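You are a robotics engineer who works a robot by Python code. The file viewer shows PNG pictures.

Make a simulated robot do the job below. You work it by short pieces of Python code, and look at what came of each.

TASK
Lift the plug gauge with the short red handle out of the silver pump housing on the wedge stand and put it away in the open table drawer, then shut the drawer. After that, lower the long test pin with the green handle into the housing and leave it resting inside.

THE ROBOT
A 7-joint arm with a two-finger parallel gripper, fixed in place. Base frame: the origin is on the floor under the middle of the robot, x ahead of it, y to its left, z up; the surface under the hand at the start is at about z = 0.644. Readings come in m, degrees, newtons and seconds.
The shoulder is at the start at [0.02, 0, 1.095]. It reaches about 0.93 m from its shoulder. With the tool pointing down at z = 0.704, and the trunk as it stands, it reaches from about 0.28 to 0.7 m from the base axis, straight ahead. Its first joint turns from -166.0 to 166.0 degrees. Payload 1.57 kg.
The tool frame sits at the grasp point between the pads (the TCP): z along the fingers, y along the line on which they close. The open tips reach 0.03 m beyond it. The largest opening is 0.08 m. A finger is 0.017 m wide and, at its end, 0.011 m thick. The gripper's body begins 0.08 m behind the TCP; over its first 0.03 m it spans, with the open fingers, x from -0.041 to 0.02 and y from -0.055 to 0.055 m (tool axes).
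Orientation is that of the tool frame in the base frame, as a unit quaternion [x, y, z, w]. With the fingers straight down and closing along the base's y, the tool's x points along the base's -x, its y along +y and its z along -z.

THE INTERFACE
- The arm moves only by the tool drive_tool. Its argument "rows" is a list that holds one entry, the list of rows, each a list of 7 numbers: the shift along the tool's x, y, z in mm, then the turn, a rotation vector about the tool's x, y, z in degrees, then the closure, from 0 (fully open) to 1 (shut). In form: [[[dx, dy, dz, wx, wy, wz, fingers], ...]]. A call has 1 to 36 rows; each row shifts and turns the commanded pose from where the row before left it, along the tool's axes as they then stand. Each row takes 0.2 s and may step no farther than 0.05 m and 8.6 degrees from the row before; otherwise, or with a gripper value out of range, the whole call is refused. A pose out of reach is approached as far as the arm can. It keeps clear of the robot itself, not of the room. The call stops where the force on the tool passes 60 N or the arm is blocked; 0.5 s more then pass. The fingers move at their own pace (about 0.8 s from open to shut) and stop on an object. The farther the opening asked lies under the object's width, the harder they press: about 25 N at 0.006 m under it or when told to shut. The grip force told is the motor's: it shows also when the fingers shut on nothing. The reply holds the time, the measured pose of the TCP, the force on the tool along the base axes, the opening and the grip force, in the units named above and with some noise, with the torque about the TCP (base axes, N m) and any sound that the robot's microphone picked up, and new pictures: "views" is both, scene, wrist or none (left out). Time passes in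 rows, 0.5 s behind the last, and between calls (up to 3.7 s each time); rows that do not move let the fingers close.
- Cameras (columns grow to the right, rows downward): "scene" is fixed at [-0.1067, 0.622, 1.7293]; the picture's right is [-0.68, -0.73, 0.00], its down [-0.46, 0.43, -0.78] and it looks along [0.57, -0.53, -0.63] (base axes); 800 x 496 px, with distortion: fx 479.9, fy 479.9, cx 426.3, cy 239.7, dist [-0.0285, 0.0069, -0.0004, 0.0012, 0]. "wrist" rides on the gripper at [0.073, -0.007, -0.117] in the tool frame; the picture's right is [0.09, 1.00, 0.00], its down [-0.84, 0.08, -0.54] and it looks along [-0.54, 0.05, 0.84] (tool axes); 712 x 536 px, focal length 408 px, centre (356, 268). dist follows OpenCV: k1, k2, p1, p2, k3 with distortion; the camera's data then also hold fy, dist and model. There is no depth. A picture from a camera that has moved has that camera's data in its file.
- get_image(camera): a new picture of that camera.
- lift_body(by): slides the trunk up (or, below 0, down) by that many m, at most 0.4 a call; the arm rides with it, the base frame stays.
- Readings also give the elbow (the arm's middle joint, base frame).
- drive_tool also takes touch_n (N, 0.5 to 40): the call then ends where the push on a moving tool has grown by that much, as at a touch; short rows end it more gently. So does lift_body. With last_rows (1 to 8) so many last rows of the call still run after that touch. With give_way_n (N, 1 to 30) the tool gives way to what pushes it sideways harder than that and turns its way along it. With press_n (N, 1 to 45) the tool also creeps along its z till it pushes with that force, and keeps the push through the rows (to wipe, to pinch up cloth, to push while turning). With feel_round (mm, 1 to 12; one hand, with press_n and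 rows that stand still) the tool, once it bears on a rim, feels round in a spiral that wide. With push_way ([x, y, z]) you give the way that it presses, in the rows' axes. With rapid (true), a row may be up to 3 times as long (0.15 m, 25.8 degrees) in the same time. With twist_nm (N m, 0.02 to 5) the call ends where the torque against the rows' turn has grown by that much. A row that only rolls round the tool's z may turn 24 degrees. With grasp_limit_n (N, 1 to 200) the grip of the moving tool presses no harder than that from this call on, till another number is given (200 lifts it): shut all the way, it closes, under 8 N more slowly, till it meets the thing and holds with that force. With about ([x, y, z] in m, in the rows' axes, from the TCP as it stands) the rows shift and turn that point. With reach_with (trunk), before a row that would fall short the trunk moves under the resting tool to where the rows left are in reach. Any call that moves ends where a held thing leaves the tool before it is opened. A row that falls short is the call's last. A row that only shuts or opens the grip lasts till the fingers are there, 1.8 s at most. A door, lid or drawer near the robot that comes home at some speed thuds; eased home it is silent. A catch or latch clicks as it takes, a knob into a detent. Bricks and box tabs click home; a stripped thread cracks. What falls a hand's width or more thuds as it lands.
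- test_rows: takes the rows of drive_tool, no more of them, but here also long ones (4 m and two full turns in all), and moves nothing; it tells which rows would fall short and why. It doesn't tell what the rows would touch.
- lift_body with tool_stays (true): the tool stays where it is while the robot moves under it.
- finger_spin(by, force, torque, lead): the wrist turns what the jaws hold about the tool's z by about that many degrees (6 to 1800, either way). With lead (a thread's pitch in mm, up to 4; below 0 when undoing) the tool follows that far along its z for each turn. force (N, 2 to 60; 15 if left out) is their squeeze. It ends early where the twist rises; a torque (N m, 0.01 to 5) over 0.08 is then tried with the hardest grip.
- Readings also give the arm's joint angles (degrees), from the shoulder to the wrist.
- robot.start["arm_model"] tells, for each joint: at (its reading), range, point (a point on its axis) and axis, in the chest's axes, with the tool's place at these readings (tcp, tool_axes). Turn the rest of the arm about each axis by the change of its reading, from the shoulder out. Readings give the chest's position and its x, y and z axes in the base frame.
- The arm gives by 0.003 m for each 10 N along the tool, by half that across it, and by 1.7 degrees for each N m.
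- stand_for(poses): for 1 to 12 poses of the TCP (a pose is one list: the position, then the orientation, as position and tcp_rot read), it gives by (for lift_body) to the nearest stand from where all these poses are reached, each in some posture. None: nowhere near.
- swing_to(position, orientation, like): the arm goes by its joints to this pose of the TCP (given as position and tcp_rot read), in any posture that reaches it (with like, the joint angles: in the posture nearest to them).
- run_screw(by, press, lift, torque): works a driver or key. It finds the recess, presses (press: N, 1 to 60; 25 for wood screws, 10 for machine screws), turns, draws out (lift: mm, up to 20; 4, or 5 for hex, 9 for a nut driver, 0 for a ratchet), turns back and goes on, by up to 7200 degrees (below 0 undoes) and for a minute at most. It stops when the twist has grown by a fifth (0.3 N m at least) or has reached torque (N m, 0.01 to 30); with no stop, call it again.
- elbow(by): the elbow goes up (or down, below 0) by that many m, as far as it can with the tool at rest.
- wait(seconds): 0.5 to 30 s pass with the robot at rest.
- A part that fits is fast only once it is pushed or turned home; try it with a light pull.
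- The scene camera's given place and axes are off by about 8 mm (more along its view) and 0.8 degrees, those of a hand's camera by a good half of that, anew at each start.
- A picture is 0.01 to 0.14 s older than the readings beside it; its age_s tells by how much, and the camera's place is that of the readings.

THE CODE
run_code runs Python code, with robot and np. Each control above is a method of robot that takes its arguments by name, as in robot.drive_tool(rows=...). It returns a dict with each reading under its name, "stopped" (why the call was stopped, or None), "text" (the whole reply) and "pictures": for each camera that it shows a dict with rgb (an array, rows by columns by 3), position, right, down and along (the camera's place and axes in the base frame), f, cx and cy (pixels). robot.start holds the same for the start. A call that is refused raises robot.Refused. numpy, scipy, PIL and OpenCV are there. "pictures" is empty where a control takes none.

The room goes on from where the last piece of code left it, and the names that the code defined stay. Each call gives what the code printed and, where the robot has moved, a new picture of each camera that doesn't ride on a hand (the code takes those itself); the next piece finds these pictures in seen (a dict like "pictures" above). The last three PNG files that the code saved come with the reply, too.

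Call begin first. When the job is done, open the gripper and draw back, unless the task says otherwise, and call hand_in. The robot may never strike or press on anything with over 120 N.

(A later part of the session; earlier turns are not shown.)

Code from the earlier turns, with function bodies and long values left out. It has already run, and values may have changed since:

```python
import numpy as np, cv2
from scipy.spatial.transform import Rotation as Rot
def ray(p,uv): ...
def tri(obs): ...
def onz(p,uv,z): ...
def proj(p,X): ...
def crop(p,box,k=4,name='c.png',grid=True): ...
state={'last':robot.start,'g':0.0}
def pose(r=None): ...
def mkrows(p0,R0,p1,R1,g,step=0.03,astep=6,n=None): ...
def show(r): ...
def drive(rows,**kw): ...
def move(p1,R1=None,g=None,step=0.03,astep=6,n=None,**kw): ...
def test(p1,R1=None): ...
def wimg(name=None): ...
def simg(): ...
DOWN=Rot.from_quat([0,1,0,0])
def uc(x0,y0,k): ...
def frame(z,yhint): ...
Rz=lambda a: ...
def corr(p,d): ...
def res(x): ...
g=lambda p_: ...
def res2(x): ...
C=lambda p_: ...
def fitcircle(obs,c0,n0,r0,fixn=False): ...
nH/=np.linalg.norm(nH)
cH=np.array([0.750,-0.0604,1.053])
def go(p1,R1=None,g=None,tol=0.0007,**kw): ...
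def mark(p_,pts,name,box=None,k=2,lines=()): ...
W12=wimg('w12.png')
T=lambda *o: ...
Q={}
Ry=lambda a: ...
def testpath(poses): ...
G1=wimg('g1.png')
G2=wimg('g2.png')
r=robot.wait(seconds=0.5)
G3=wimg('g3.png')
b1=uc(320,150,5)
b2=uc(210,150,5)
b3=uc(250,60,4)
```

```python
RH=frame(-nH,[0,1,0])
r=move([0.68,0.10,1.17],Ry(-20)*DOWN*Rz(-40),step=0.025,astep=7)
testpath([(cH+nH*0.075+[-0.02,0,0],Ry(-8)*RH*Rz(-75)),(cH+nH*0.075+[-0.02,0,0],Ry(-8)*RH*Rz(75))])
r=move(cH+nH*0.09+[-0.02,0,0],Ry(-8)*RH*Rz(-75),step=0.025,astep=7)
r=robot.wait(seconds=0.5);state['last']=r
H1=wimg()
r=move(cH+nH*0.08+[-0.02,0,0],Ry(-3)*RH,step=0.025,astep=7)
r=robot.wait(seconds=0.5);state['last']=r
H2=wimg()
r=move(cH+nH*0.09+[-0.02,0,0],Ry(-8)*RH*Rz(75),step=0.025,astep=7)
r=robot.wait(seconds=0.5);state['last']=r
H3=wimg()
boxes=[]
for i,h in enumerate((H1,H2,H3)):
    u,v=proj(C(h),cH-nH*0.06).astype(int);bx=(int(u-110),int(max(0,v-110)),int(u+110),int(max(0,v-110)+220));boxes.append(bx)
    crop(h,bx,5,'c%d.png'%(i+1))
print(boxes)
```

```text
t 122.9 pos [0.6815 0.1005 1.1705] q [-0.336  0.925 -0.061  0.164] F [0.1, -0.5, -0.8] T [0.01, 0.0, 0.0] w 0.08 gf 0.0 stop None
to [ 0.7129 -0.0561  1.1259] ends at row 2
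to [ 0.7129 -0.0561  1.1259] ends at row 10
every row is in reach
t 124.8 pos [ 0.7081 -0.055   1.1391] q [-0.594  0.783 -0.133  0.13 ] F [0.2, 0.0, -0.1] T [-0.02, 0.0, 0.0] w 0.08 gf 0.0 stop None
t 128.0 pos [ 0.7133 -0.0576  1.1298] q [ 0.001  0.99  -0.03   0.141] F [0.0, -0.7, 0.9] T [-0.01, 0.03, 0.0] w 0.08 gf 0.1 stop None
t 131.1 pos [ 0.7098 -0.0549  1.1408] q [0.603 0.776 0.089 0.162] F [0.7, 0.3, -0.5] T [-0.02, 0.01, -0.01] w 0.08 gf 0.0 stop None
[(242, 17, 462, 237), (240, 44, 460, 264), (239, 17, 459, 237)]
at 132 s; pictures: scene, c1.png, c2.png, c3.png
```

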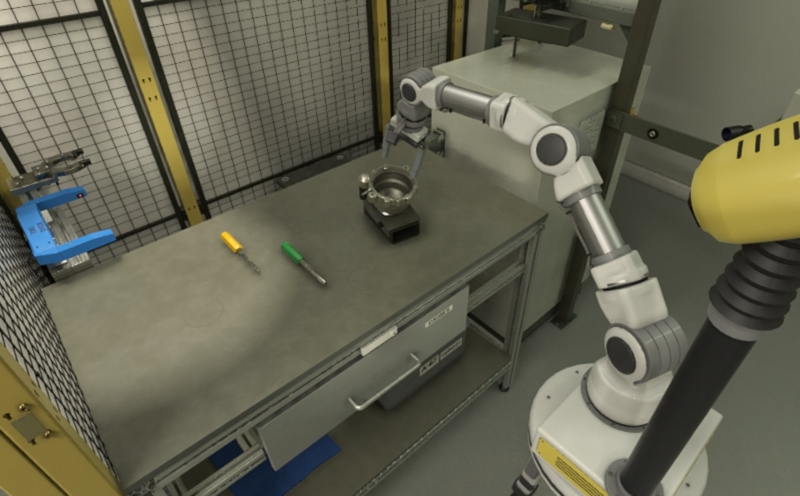

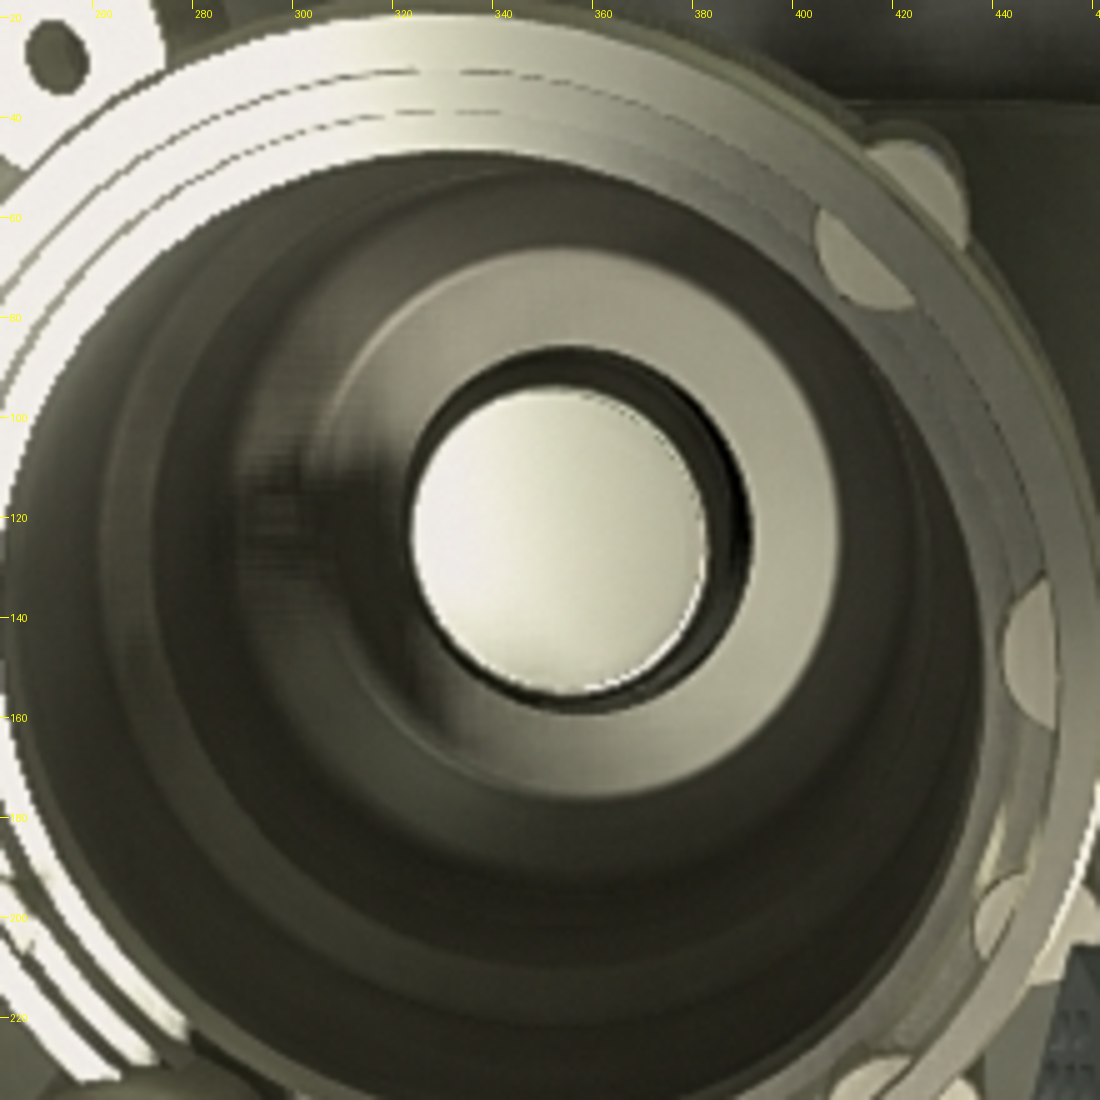

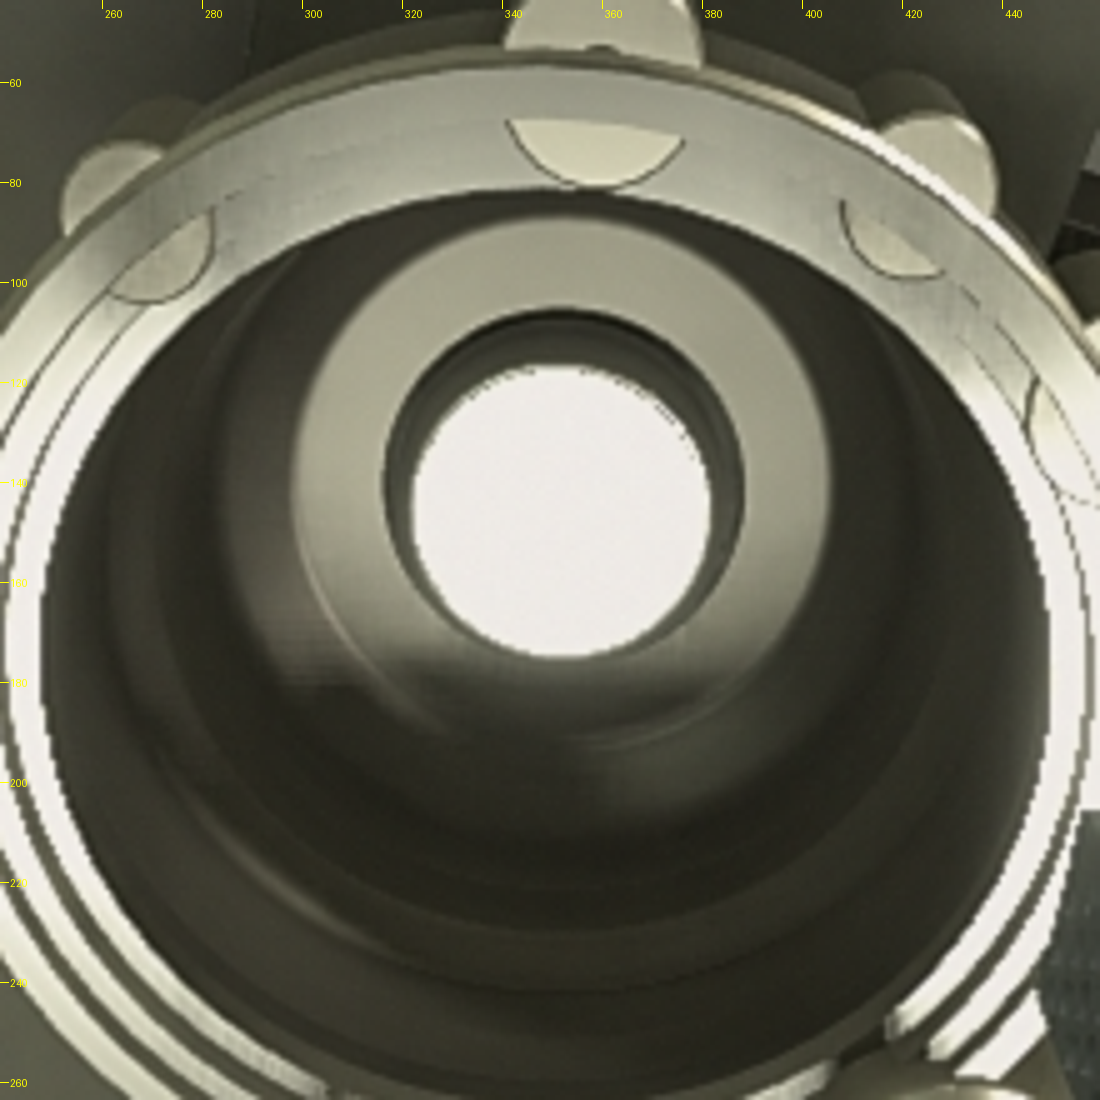

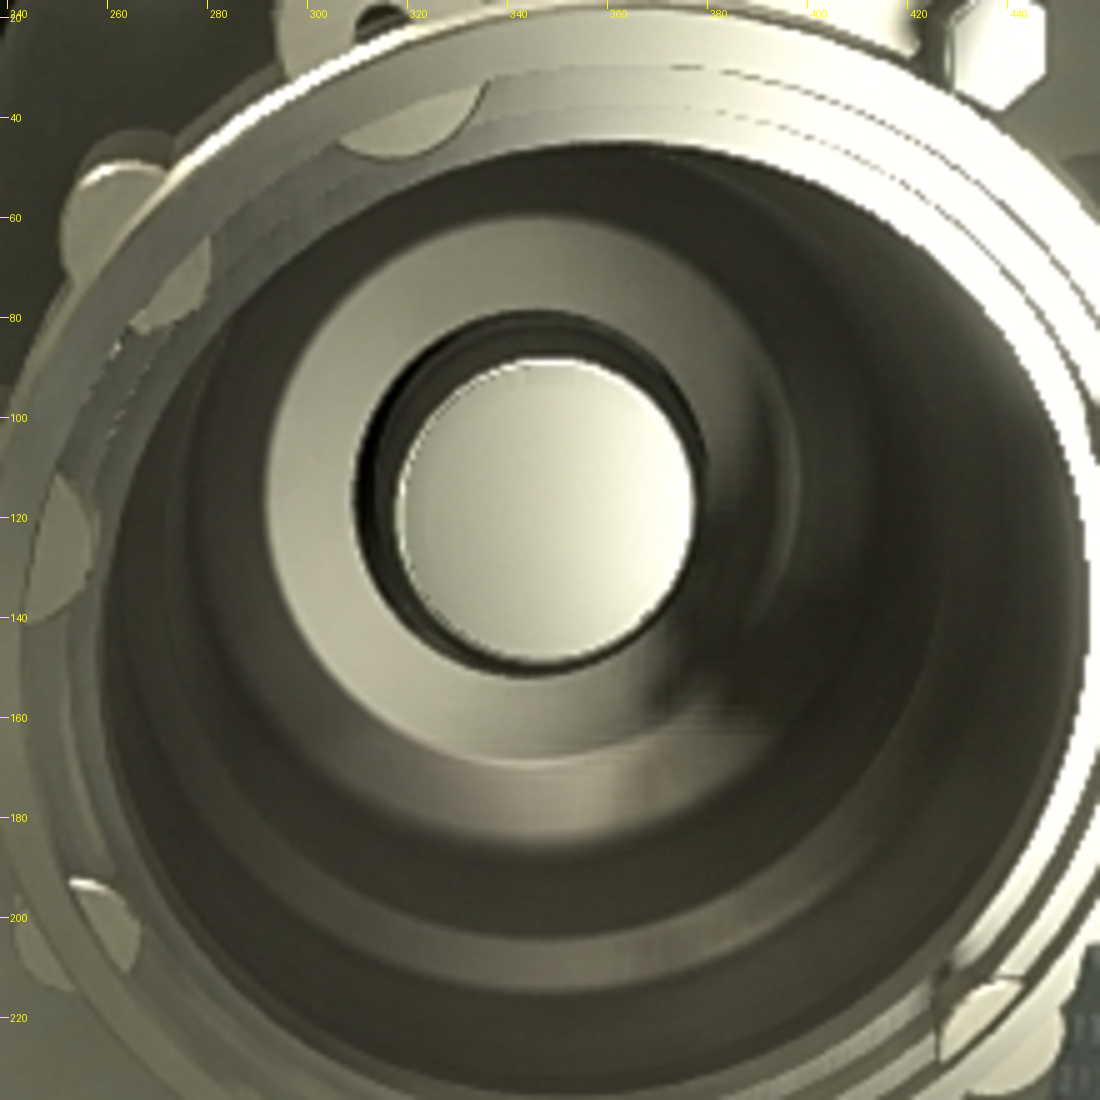

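```python
e1=uc(242,17,5);e2=uc(240,44,5);e3=uc(239,17,5)
def rep(nm,obs,ax,r0):
    cc,nn,rr,sd=fitcircle(obs,cH+nH*ax,nH,r0,True)
    d=cc-cH;print(nm,cc,'axial %.4f'%(d@nH),'radial',d-nH*(d@nH),'r %.4f sd %.2f'%(rr,sd))
mk=lambda A,B,Cc:[(H1,e1(*q)) for q in A]+[(H2,e2(*q)) for q in B]+[(H3,e3(*q)) for q in Cc]
rep('bright',mk([(412,535),(708,548),(555,386),(565,693)],[(413,512),(711,512),(558,365),(558,659)],[(397,515),(695,508),(548,358),(540,662)]),-0.07,0.02)
rep('dark',mk([(753,535),(568,345),(582,714),(440,410)],[(382,490),(745,495),(562,307)],[(353,495),(533,309),(530,678),(690,410)]),-0.08,0.024)
rep('ring',mk([(839,535),(563,246),(585,798),(325,420)],[(293,490),(831,485),(562,216),(600,749)],[(266,500),(535,214),(530,768),(800,490)]),-0.08,0.036)
rep('step_in',mk([(152,540),(575,968),(300,860)],[(570,932),(160,530)],[(535,938),(945,590),(800,840),(300,855)]),-0.04,0.046)
rep('step_out',mk([(100,540),(580,1022),(250,885)],[(570,990),(108,530)],[(540,993),(860,865),(260,890)]),-0.04,0.05)
rep('inner',mk([(455,150),(982,640),(800,290),(150,275)],[(40,660),(1049,660),(555,188)],[(625,141),(102,620),(1088,600),(300,255)]),-0.006,0.052)
```

```text
bright [ 0.7669 -0.0634  0.9824] axial -0.0727 radial [0.0004 0.0012 0.    ] r 0.0197 sd 0.82
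dark [ 0.766  -0.0635  0.9789] axial -0.0758 radial [-0.0013  0.0013 -0.0004] r 0.0240 sd 0.78
ring [ 0.7659 -0.0637  0.9808] axial -0.0739 radial [-0.001   0.001  -0.0003] r 0.0355 sd 0.81
step_in [ 0.7591 -0.0614  1.0073] axial -0.0465 radial [-0.0015  0.0017 -0.0004] r 0.0493 sd 0.56
step_out [ 0.7578 -0.0612  1.0139] axial -0.0398 radial [-0.0013  0.0015 -0.0004] r 0.0541 sd 0.38
inner [ 0.7501 -0.0598  1.0488] axial -0.0040 radial [-0.0008  0.0008 -0.0002] r 0.0518 sd 0.64
at 132 s; pictures: none, as the robot has not moved
```

```python
Zr=lambda a:Rot.from_rotvec([0,0,np.radians(a)])
pinA=np.array([0.813,0.2213,0.908])
r=move([0.66,0.10,1.16],Ry(-25)*DOWN,step=0.025,astep=7)
print(r['joint angles'])
for b in (30,34,38,42):
    RAa=Zr(0.6)*Ry(-b)*DOWN;tA=pinA-RAa.apply([0,0,0.03])
    print(b);testpath([(tA+[-0.03,0,0.08],RAa),(tA,RAa),(tA+[-0.01,0,0.05],RAa),([0.65,0.2,0.99],RAa),([0.58,0.17,0.99],Zr(-90)*RAa),([0.58,0.17,0.93],Zr(-90)*RAa)])
print(robot.start['arm_model']['range'])
```

```text
t 134.3 pos [0.6589 0.101  1.1615] q [-0.001  0.976 -0.003  0.218] F [-0.8, 0.2, -0.5] T [0.0, 0.01, 0.01] w 0.08 gf 0.1 stop None
[17.4, 37.9, 50.0, 69.0, -41.7, 63.3, 32.2]
30
to [0.768  0.2211 1.014 ] ends at row 3
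to [0.798  0.2211 0.934 ] ends at row 4
to [0.788  0.2211 0.984 ] ends at row 5
to [0.65 0.2  0.99] ends at row 7
to [0.58 0.17 0.99] ends at row 12
to [0.58 0.17 0.93] ends at row 13
every row is in reach
34
to [0.7662 0.2211 1.0129] ends at row 3
to [0.7962 0.2211 0.9329] ends at row 4
to [0.7862 0.2211 0.9829] ends at row 5
to [0.65 0.2  0.99] ends at row 7
to [0.58 0.17 0.99] ends at row 12
to [0.58 0.17 0.93] ends at row 13
every row is in reach
38
to [0.7645 0.2211 1.0116] ends at row 3
to [0.7945 0.2211 0.9316] ends at row 4
to [0.7845 0.2211 0.9816] ends at row 5
to [0.65 0.2  0.99] ends at row 7
to [0.58 0.17 0.99] ends at row 12
to [0.58 0.17 0.93] ends at row 13
every row is in reach
42
to [0.7629 0.2211 1.0103] ends at row 3
to [0.7929 0.2211 0.9303] ends at row 4
to [0.7829 0.2211 0.9803] ends at row 5
to [0.65 0.2  0.99] ends at row 7
to [0.58 0.17 0.99] ends at row 12
to [0.58 0.17 0.93] ends at row 13
every row is in reach
[[-164.0, 164.0], [-84.0, 118.0], [-147.0, 147.0], [2.0, 147.0], [-164.0, 164.0], [-115.0, 115.0], [-172.0, 172.0]]
at 134 s; pictures: scene
```

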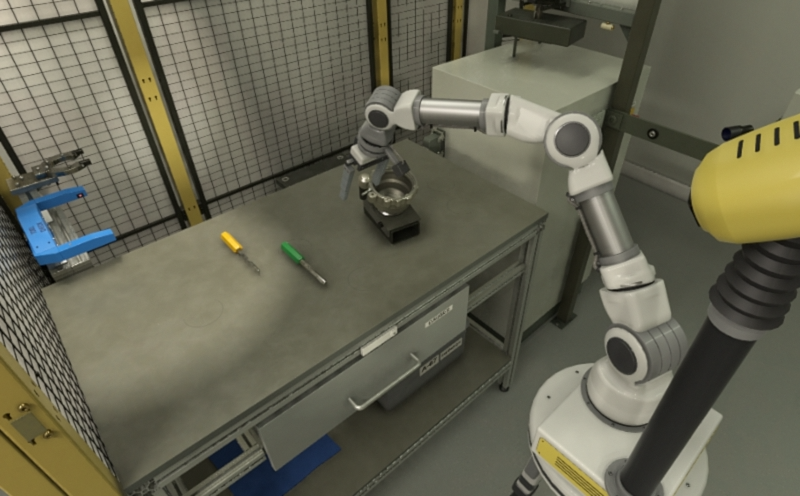

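```python
r=robot.elbow(by=0.06);state['last']=r;print(r['joint angles'],r['elbow'])
RAa=Zr(0.6)*Ry(-32)*DOWN;tA=pinA-RAa.apply([0,0,0.03]);zA=RAa.apply([0,0,1])
r=move(tA-zA*0.12,RAa,g=0.35,step=0.025)
r=go(tA-zA*0.04,RAa,step=0.015)
print(r['joint angles'],r['elbow'])
A1=wimg()
p0,R0=pose()
mark(C(A1),[Q[k] for k in ('tip','endL','endR','frontL','frontR','sideL')],'c1.png',(180,0,540,360),3,lines=[[p0+R0.apply([0,0,z]) for z in (0.03,0.07)]])
```

```text
[7.8, 33.1, 31.0, 69.0, -27.2, 58.9, 24.9] [0.2425, -0.0136, 1.3801]
t 137.3 pos [0.7346 0.2203 1.033 ] q [-0.005  0.962  0.004  0.273] F [-0.1, 0.2, 0.8] T [-0.01, -0.04, 0.02] w 0.052 gf 0.0 stop None
t 139.0 pos [0.7747 0.2206 0.9688] q [-0.005  0.962  0.001  0.275] F [0.4, 1.0, -0.3] T [-0.03, -0.01, 0.01] w 0.052 gf 0.1 stop None
t 139.5 pos [0.7754 0.2213 0.9662] q [-0.006  0.961  0.001  0.276] F [0.2, -0.2, -1.3] T [-0.05, 0.01, 0.04] w 0.052 gf 0.0 stop None
t 140.1 pos [0.7756 0.2194 0.9687] q [-0.006  0.961  0.002  0.276] F [0.1, -0.4, 0.0] T [-0.01, 0.01, 0.04] w 0.052 gf 0.0 stop None
[-11.6, 64.7, 20.9, 43.2, -37.9, 46.7, 35.0] [0.3499, 0.0851, 1.2204]
at 140 s; pictures: scene, c1.png
```

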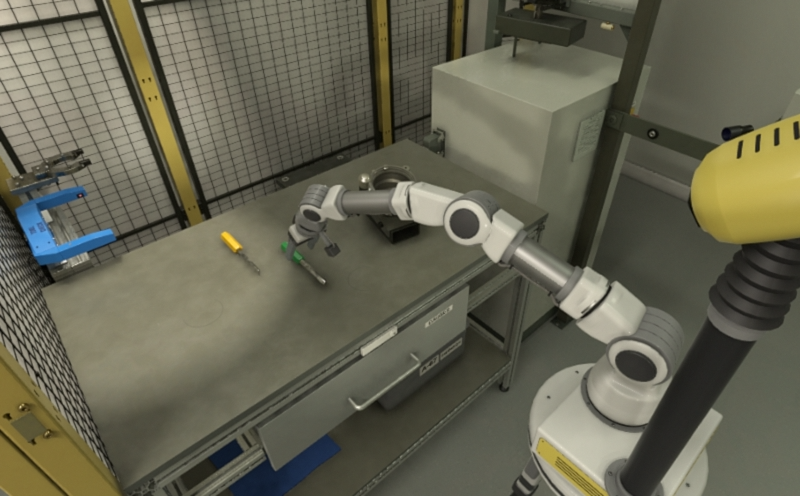

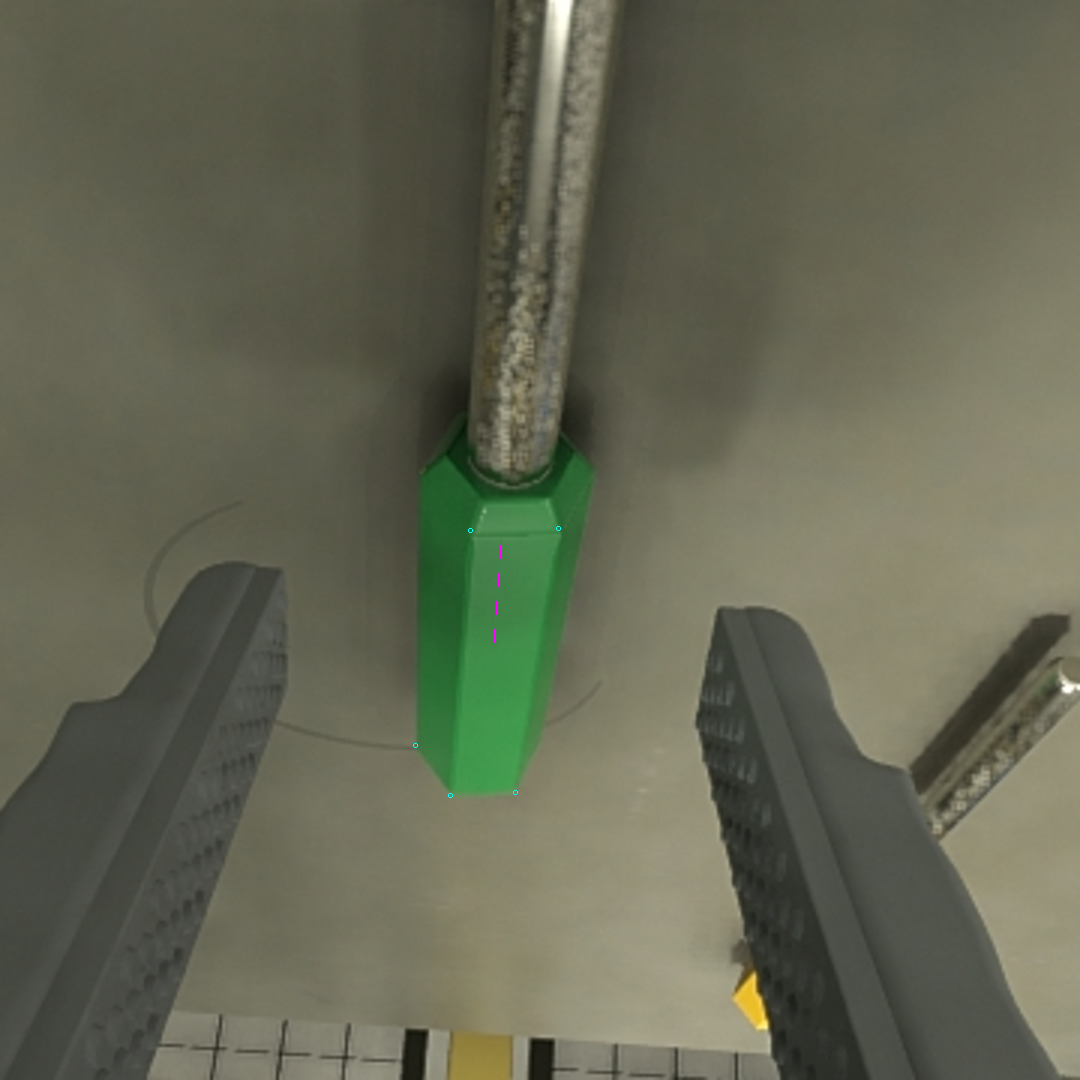

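```python
r=move(tA+[0,0,0.006],RAa,step=0.006,touch_n=4)
p0,R0=pose()
r=move([tA[0],tA[1],tA[2]-0.007],RAa,step=0.001,touch_n=3)
p0,R0=pose();print('lowest corner',(p0+R0.apply([0.0085,0,0.03])))
```

```text
t 142.0 pos [0.7974 0.2226 0.9387] q [-0.005  0.962  0.002  0.274] F [0.5, -0.9, -0.5] T [0.02, 0.02, 0.02] w 0.052 gf 0.1 stop None
t 145.3 pos [0.7992 0.2213 0.93  ] q [-0.004  0.961  0.003  0.278] F [0.1, -0.3, -0.1] T [-0.01, -0.05, -0.02] w 0.052 gf 0.1 stop stopped in row 13: the force on the tool changed by as much as was asked; the commanded pose now lies on the row's line, as far along as the tool got
   ["stopped in row 13: the force on the tool changed by as much as was asked; the commanded pose now lies on the row's line, as far along as the tool got"]
lowest corner [0.808  0.2215 0.9001]
at 145 s; pictures: scene
```

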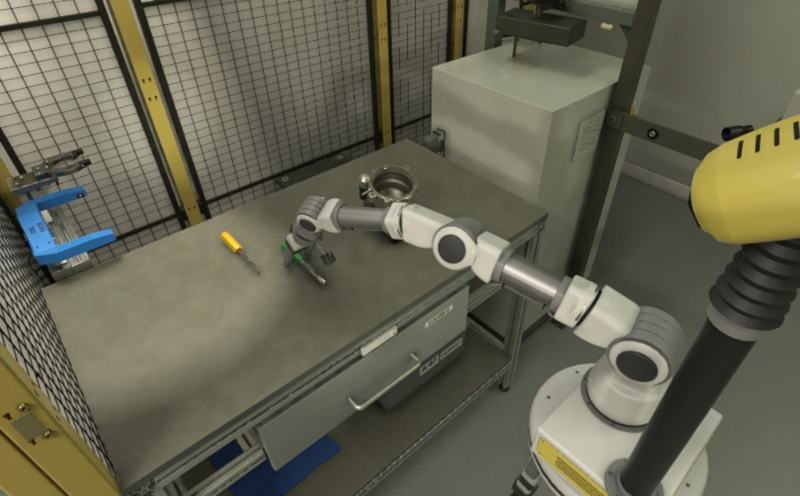

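```python
def shift(d,g=None,n=1,**kw):
    p0,R0=pose();return move(p0+np.array(d,float),None,g,n=n,**kw)
def ftmean(n=8):
    F=[];Tq=[]
    for i in range(n):
        r=robot.wait(seconds=0.5);F.append(r['wrist_force']);Tq.append(r['ft_torque']);state['last']=r
    return np.mean(F,0),np.mean(Tq,0)
r=shift([0,0,0.0015])
F0,T0=ftmean(6);print(F0,T0)
r=drive([[0]*6+[0.55],[0]*6+[1.0],[0]*6+[1.0]])
pGA,RGA=pose()
A2=wimg('a2.png')
r=shift([-0.005,0,0.03],n=6,touch_n=10)
F1,T1=ftmean(10);print(F1,T1)
A3=wimg('a3.png')
```

```text
t 145.9 pos [0.7988 0.2205 0.9328] q [-0.004  0.961  0.004  0.278] F [-1.0, -0.2, 0.0] T [0.0, 0.0, 0.0] w 0.052 gf 0.1 stop None
[-0.1    -0.0167  0.0833] [-0.0133  0.0033 -0.0017]
t 150.1 pos [0.7989 0.2205 0.9329] q [-0.004  0.961  0.004  0.278] F [0.4, -0.2, -1.5] T [0.01, 0.01, 0.01] w 0.0242 gf 25.1 stop None
   ['mean force: [-0.03, -0.06, 0.07]']
t 151.8 pos [0.7937 0.221  0.9629] q [-0.004  0.961  0.003  0.277] F [-0.5, -0.2, -2.0] T [-0.02, 0.02, 0.03] w 0.0242 gf 24.9 stop None
[ 0.2  -0.06 -1.31] [0.006 0.018 0.005]
at 157 s; pictures: scene, a2.png, a3.png
```

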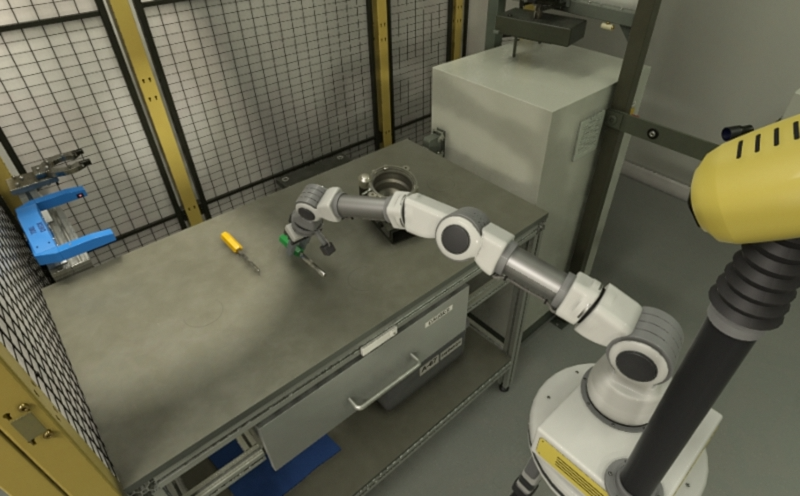

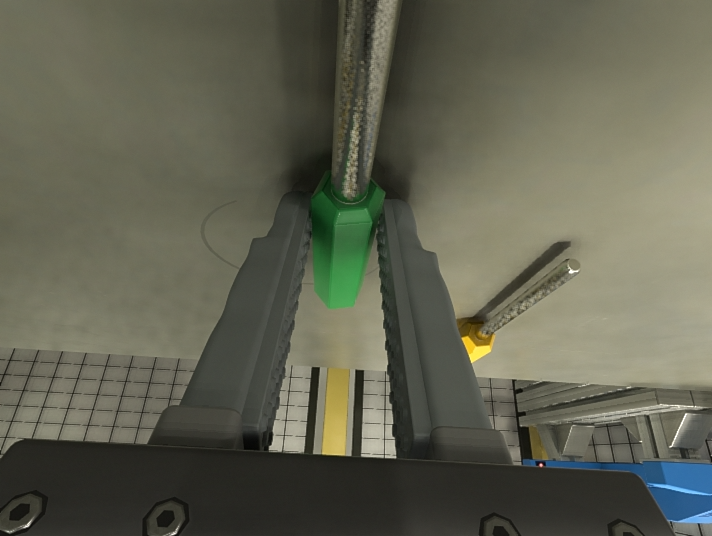

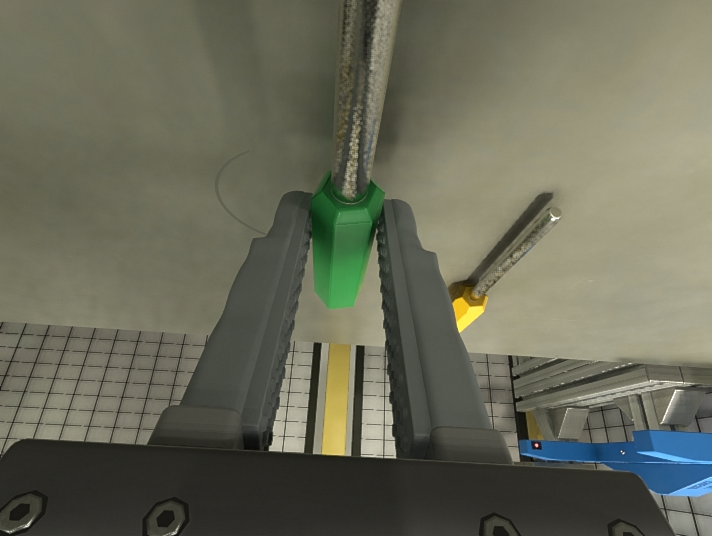

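```python
pl=np.array([0.58,0.22,0.0])
Rpl=Zr(-75)*RGA
off=Zr(-75).apply(pGA-np.array([0.813,0.2213,0]))
tP=pl+off;print(tP)
testpath([([0.70,0.22,1.0],RGA),(tP+[0,0,0.06],Rpl),(tP,Rpl)])
r=move([0.70,0.22,1.0],RGA,step=0.02)
r=move(tP+[0,0,0.05],Rpl,step=0.02,astep=4)
r=move(tP+[0,0,0.008],Rpl,step=0.008)
r=move(tP+[0,0,-0.006],Rpl,step=0.001,touch_n=2.5)
print(r['joint angles'],r['elbow'])
A4=wimg('a4.png')
```

```text
[0.5756 0.2334 0.9329]
to [0.7  0.22 1.  ] ends at row 2
to [0.5756 0.2334 0.9929] ends at row 6
to [0.5756 0.2334 0.9329] ends at row 7
every row is in reach
t 158.7 pos [0.6989 0.2221 0.9968] q [-0.001  0.961  0.     0.276] F [-0.1, 0.1, -1.5] T [-0.02, 0.0, -0.01] w 0.0242 gf 24.9 stop None
t 163.0 pos [0.5769 0.2315 0.9848] q [ 0.582  0.764 -0.165  0.224] F [-0.9, 0.1, -1.5] T [0.02, 0.03, 0.02] w 0.0242 gf 25.0 stop None
t 164.5 pos [0.5734 0.2319 0.9409] q [ 0.582  0.764 -0.165  0.224] F [0.6, -0.5, -2.0] T [0.0, 0.01, 0.01] w 0.0242 gf 25.0 stop None
t 167.4 pos [0.5767 0.235  0.9336] q [ 0.582  0.764 -0.165  0.224] F [0.7, -0.8, -0.7] T [0.03, 0.01, 0.04] w 0.0242 gf 25.2 stop stopped in row 12: the force on the tool changed by as much as was asked; the commanded pose now lies on the row's line, as far along as the tool got
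   ["stopped in row 12: the force on the tool changed by as much as was asked; the commanded pose now lies on the row's line, as far along as the tool got"]
[-36.7, 56.4, -5.8, 64.1, -27.5, 71.9, 119.3] [0.2777, 0.1883, 1.2625]
at 167 s; pictures: scene, a4.png
```

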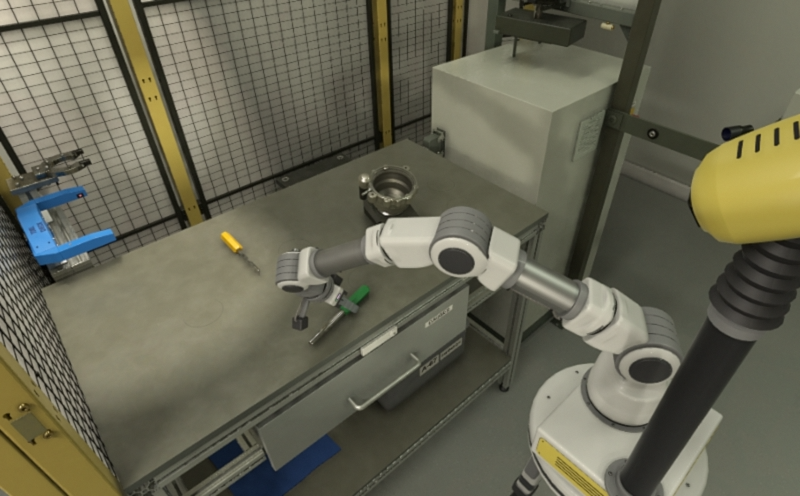

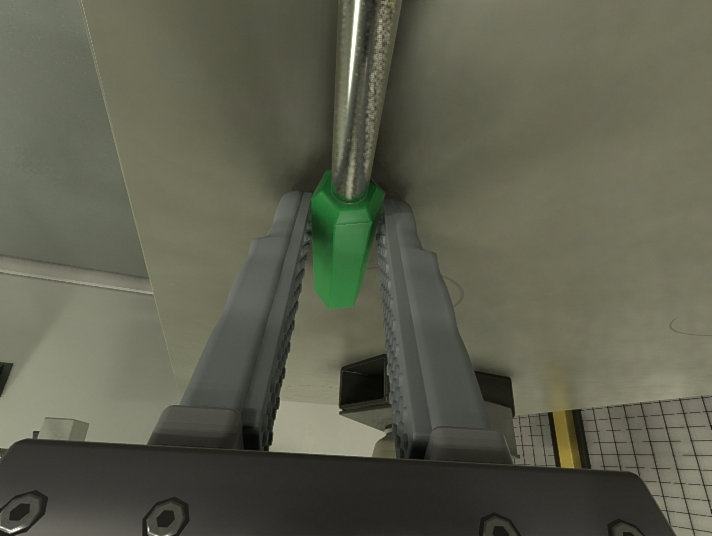

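```python
r=shift([0,0,-0.0005])
pRel,RRel=pose()
r=drive([[0]*6+[0.66],[0]*6+[0.55],[0]*6+[0.35]])
# pin pose carried with the hand
Tm=lambda X:pRel+RRel.apply(RGA.inv().apply(np.array(X)-pGA))
tipB=Tm([0.6801,0.2191,0.912]);endB=Tm([0.8765,0.2213,0.912]);print(tipB,endB)
r=shift(-RRel.apply([0,0,0.08]),n=6)
a=tipB-endB;a[2]=0;a/=np.linalg.norm(a)
LB=25
zB=a*np.sin(np.radians(LB))+np.array([0,0,-np.cos(np.radians(LB))]);xB=-a*np.cos(np.radians(LB))+np.array([0,0,-np.sin(np.radians(LB))])
RBg=Rot.from_matrix(np.array([xB,np.cross(zB,xB),zB]).T)
gB=endB+a*0.035;gB[2]=0.9055
tB=gB-zB*0.03
r=move([0.57,0.22,1.03],DOWN,step=0.02,astep=7)
r=move(tB-zB*0.09,RBg,step=0.02,astep=7)
print(r['joint angles'],r['elbow'])
r=robot.wait(seconds=0.5);state['last']=r
B1=wimg()
mark(C(B1),[tipB,endB],'c1.png',None,2)
```

```text
t 167.6 pos [0.5767 0.235  0.9336] q [ 0.582  0.764 -0.165  0.224] F [0.9, -0.3, 1.0] T [0.07, -0.04, -0.03] w 0.0242 gf 25.1 stop None
t 168.8 pos [0.5757 0.2338 0.9321] q [ 0.581  0.764 -0.167  0.224] F [-0.2, -0.2, -0.8] T [-0.03, 0.01, -0.03] w 0.052 gf 0.0 stop None
   ['mean force: [0.11, -0.08, -0.11]']
[0.5447 0.3494 0.9126] [0.5976 0.1602 0.9127]
t 170.5 pos [0.5655 0.2747 1.0005] q [ 0.581  0.764 -0.167  0.224] F [0.2, 0.5, 0.1] T [0.02, 0.02, 0.01] w 0.052 gf 0.1 stop None
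t 173.3 pos [0.5685 0.2205 1.0313] q [-0.002  1.     0.005  0.   ] F [-0.1, 0.0, 0.1] T [0.02, 0.0, 0.04] w 0.052 gf 0.0 stop None
t 176.8 pos [0.603  0.1455 1.0121] q [ 0.777 -0.592 -0.171 -0.129] F [0.6, -0.1, -0.1] T [-0.01, -0.01, 0.04] w 0.052 gf 0.1 stop None
[21.6, 57.7, 55.8, 66.6, -20.7, 72.4, -82.5] [0.3223, -0.0882, 1.2695]
at 177 s; pictures: scene, c1.png
```

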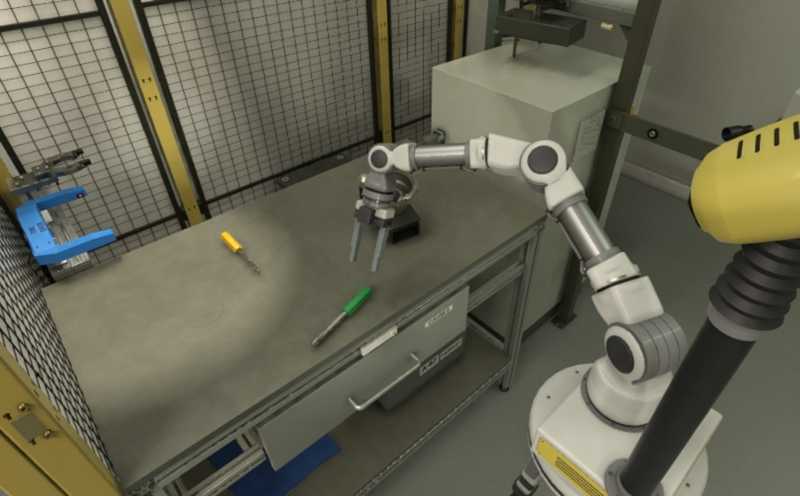

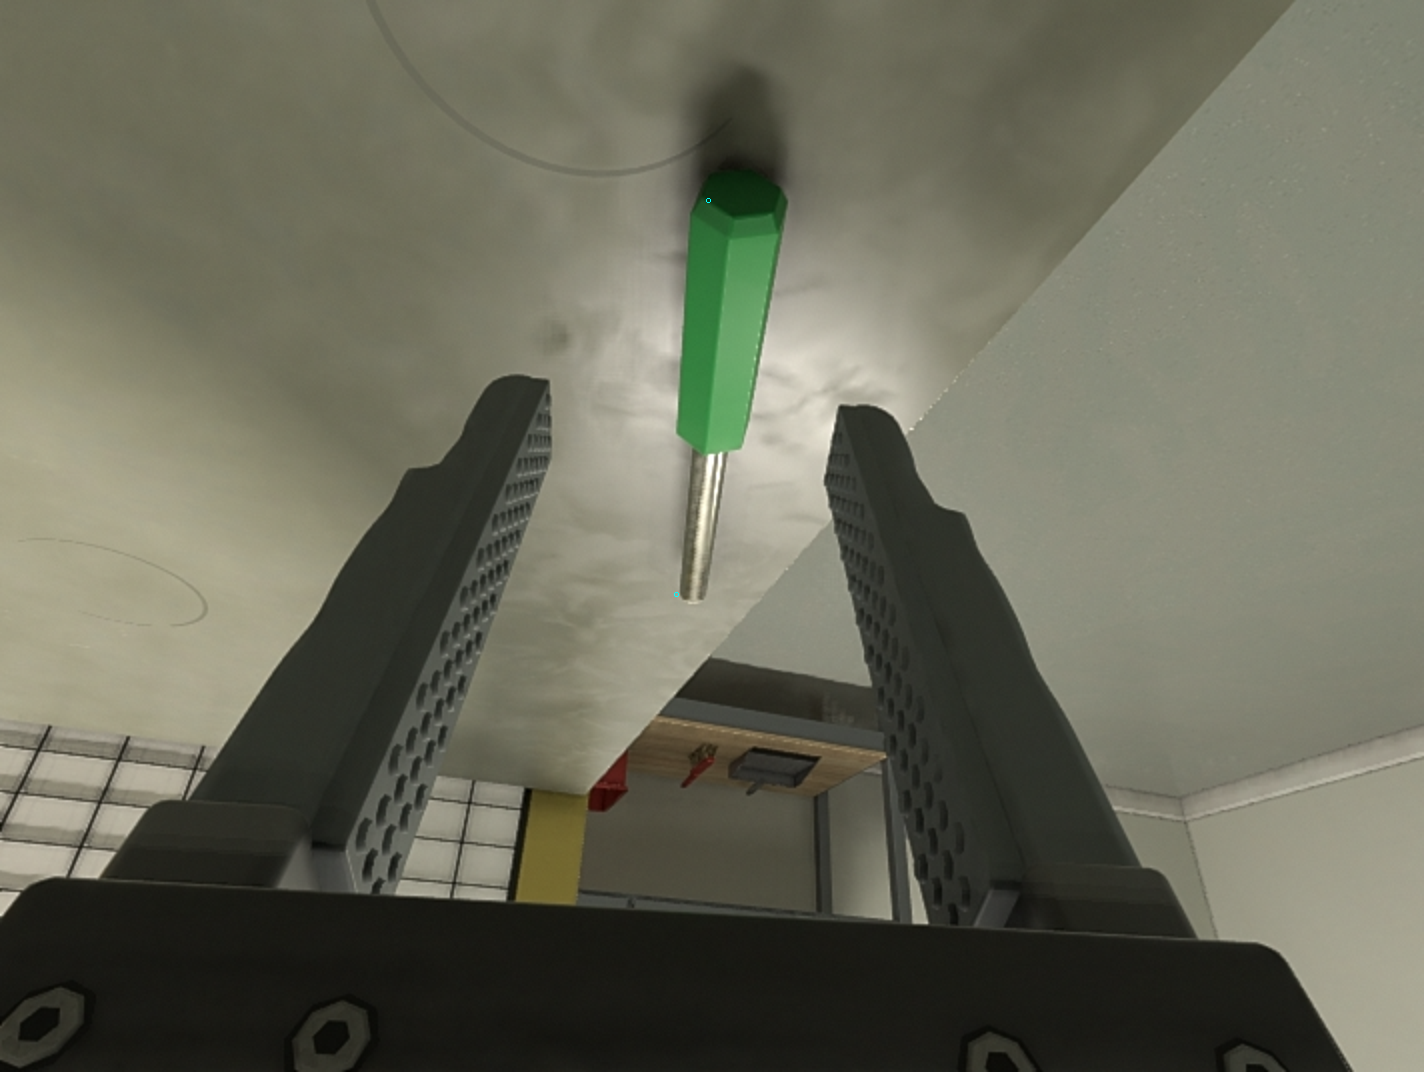

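```python
r=robot.wait(seconds=0.5);state['last']=r
B2=wimg()
def greenc(p_):
    im=p_['rgb'].astype(int);m=(im[...,1]>im[...,0]*1.3+5)&(im[...,1]>im[...,2]*1.2);ys,xs=np.nonzero(m);return xs.mean(),ys.mean(),len(xs)
print(greenc(B1),greenc(B2))
crop(B2,(310,60,430,320),4,'c1.png')
print(onz(C(B2),(370.5,95.5),0.9125),onz(C(B2),(346,297.5),0.9125))
```

```text
(np.float64(362.877938517179), np.float64(151.9735985533454), 5530) (np.float64(362.86968325791855), np.float64(151.7694117647059), 5525)
[0.5908 0.1553 0.9125] [0.5377 0.3477 0.9125]
at 178 s; pictures: scene, c1.png
```

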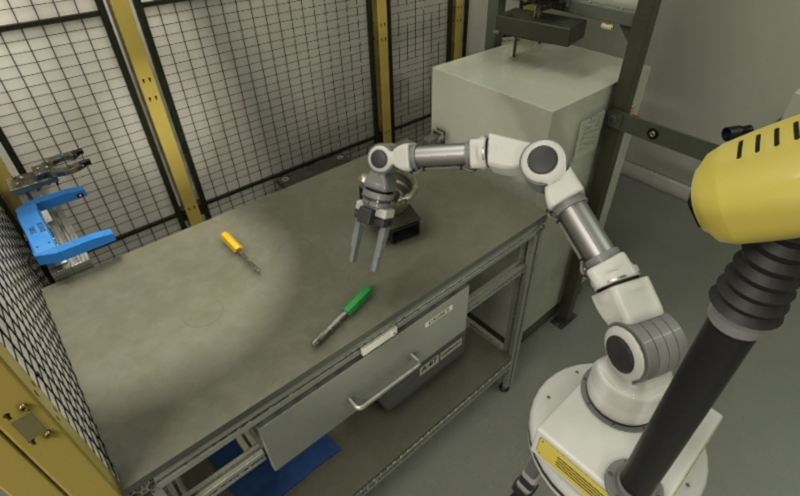

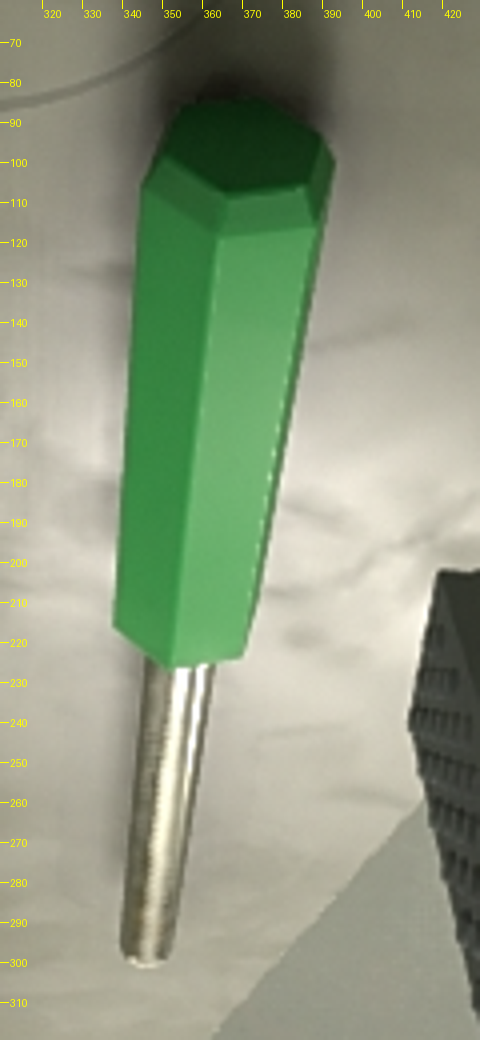

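```python
endB=np.array([0.5908,0.1553,0.9125]);tipB=np.array([0.5377,0.3477,0.9125])
a=tipB-endB;a/=np.linalg.norm(a)
zB=a*np.sin(np.radians(LB))+np.array([0,0,-np.cos(np.radians(LB))]);xB=-a*np.cos(np.radians(LB))+np.array([0,0,-np.sin(np.radians(LB))])
RBg=Rot.from_matrix(np.array([xB,np.cross(zB,xB),zB]).T)
gB=endB+a*0.037;gB[2]=0.9055
tB=gB-zB*0.03
r=move(tB-zB*0.04,RBg,step=0.012)
r=move(tB+[0,0,0.005],RBg,step=0.005,touch_n=4)
r=move(tB-[0,0,0.007],RBg,step=0.001,touch_n=3)
p0,R0=pose();print('lowest corner',(p0+R0.apply([0.0085,0,0.03])),tB)
B3=wimg()
mark(C(B3),[tipB,endB],'c1.png',(200,60,500,460),3,lines=[[p0+R0.apply([0,0,z]) for z in (0.0,0.03)]])
```

```text
t 179.2 pos [0.5876 0.1616 0.9691] q [ 0.778 -0.59  -0.175 -0.128] F [-0.8, -0.3, 1.0] T [-0.03, -0.01, 0.0] w 0.052 gf 0.0 stop None
t 181.2 pos [0.5856 0.1788 0.9375] q [ 0.775 -0.593 -0.173 -0.133] F [0.0, 0.0, 0.8] T [0.03, -0.01, 0.04] w 0.052 gf 0.1 stop None
t 183.8 pos [0.5852 0.1783 0.9314] q [ 0.777 -0.592 -0.169 -0.132] F [-0.3, 0.1, 0.8] T [0.0, 0.03, -0.01] w 0.052 gf 0.1 stop stopped in row 10: the force on the tool changed by as much as was asked; the commanded pose now lies on the row's line, as far along as the tool got
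   ["stopped in row 10: the force on the tool changed by as much as was asked; the commanded pose now lies on the row's line, as far along as the tool got"]
lowest corner [0.5841 0.183  0.9006] [0.5843 0.1787 0.9327]
at 184 s; pictures: scene, c1.png
```

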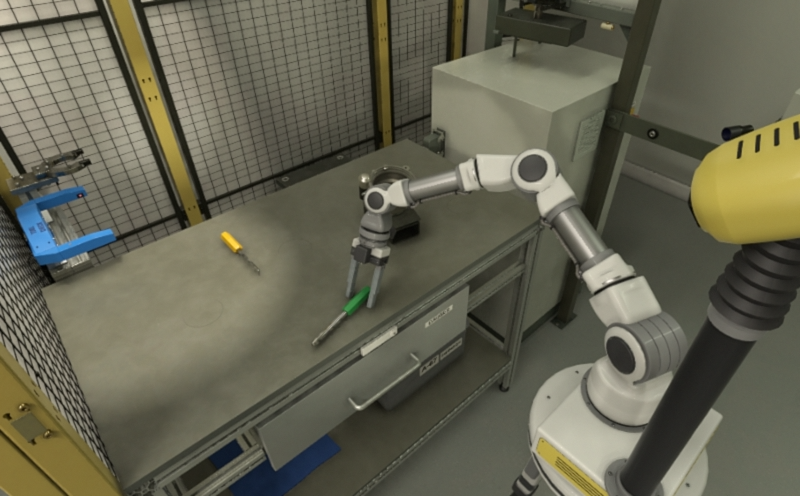

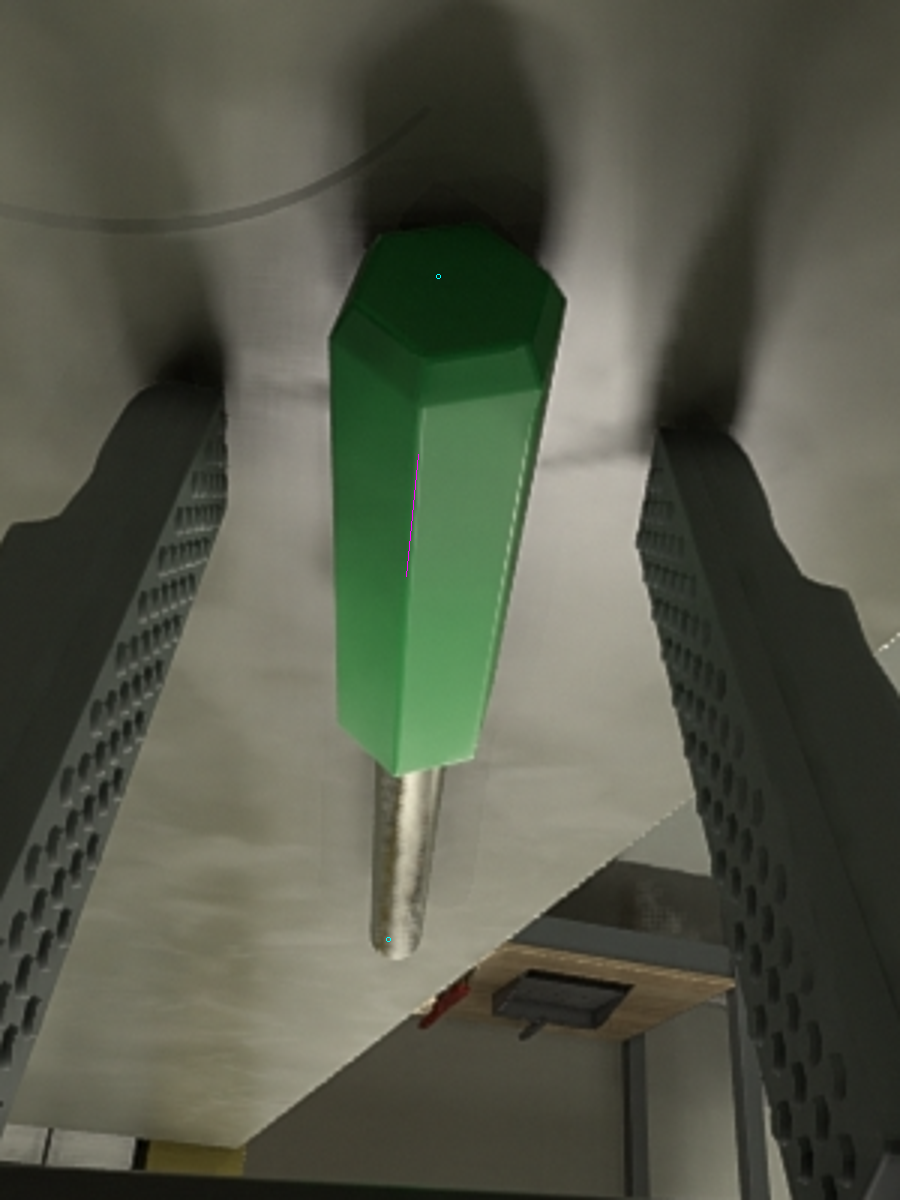

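```python
r=shift([0,0,0.0008])
r=drive([[0]*6+[0.55],[0]*6+[1.0],[0]*6+[1.0]])
pGB,RGB=pose()
B4=wimg()
r=shift([0,0,0.03],n=6,touch_n=10)
r=shift([-0.01,0,0.10],n=6)
B5=wimg()
crop(B4,(280,120,420,400),4,'c1.png');crop(B5,(280,120,420,400),4,'c2.png')
```

```text
t 184.2 pos [0.585  0.1794 0.9324] q [ 0.78  -0.588 -0.17  -0.132] F [-1.2, -0.6, 0.0] T [0.0, 0.0, 0.01] w 0.052 gf 0.1 stop None
t 185.4 pos [0.5849 0.1795 0.9324] q [ 0.78  -0.588 -0.17  -0.132] F [-0.9, 0.1, 0.0] T [0.01, -0.02, -0.03] w 0.0242 gf 24.9 stop None
   ['mean force: [-0.12, -0.03, -0.05]']
t 187.1 pos [0.5845 0.1804 0.9613] q [ 0.78  -0.588 -0.169 -0.131] F [0.6, 0.1, -1.7] T [-0.08, -0.02, -0.01] w 0.0242 gf 24.8 stop None
t 188.8 pos [0.5749 0.1774 1.061 ] q [ 0.78  -0.588 -0.169 -0.131] F [0.6, 0.3, -2.7] T [-0.07, 0.0, 0.01] w 0.0242 gf 25.4 stop None
at 189 s; pictures: scene, c1.png, c2.png
```

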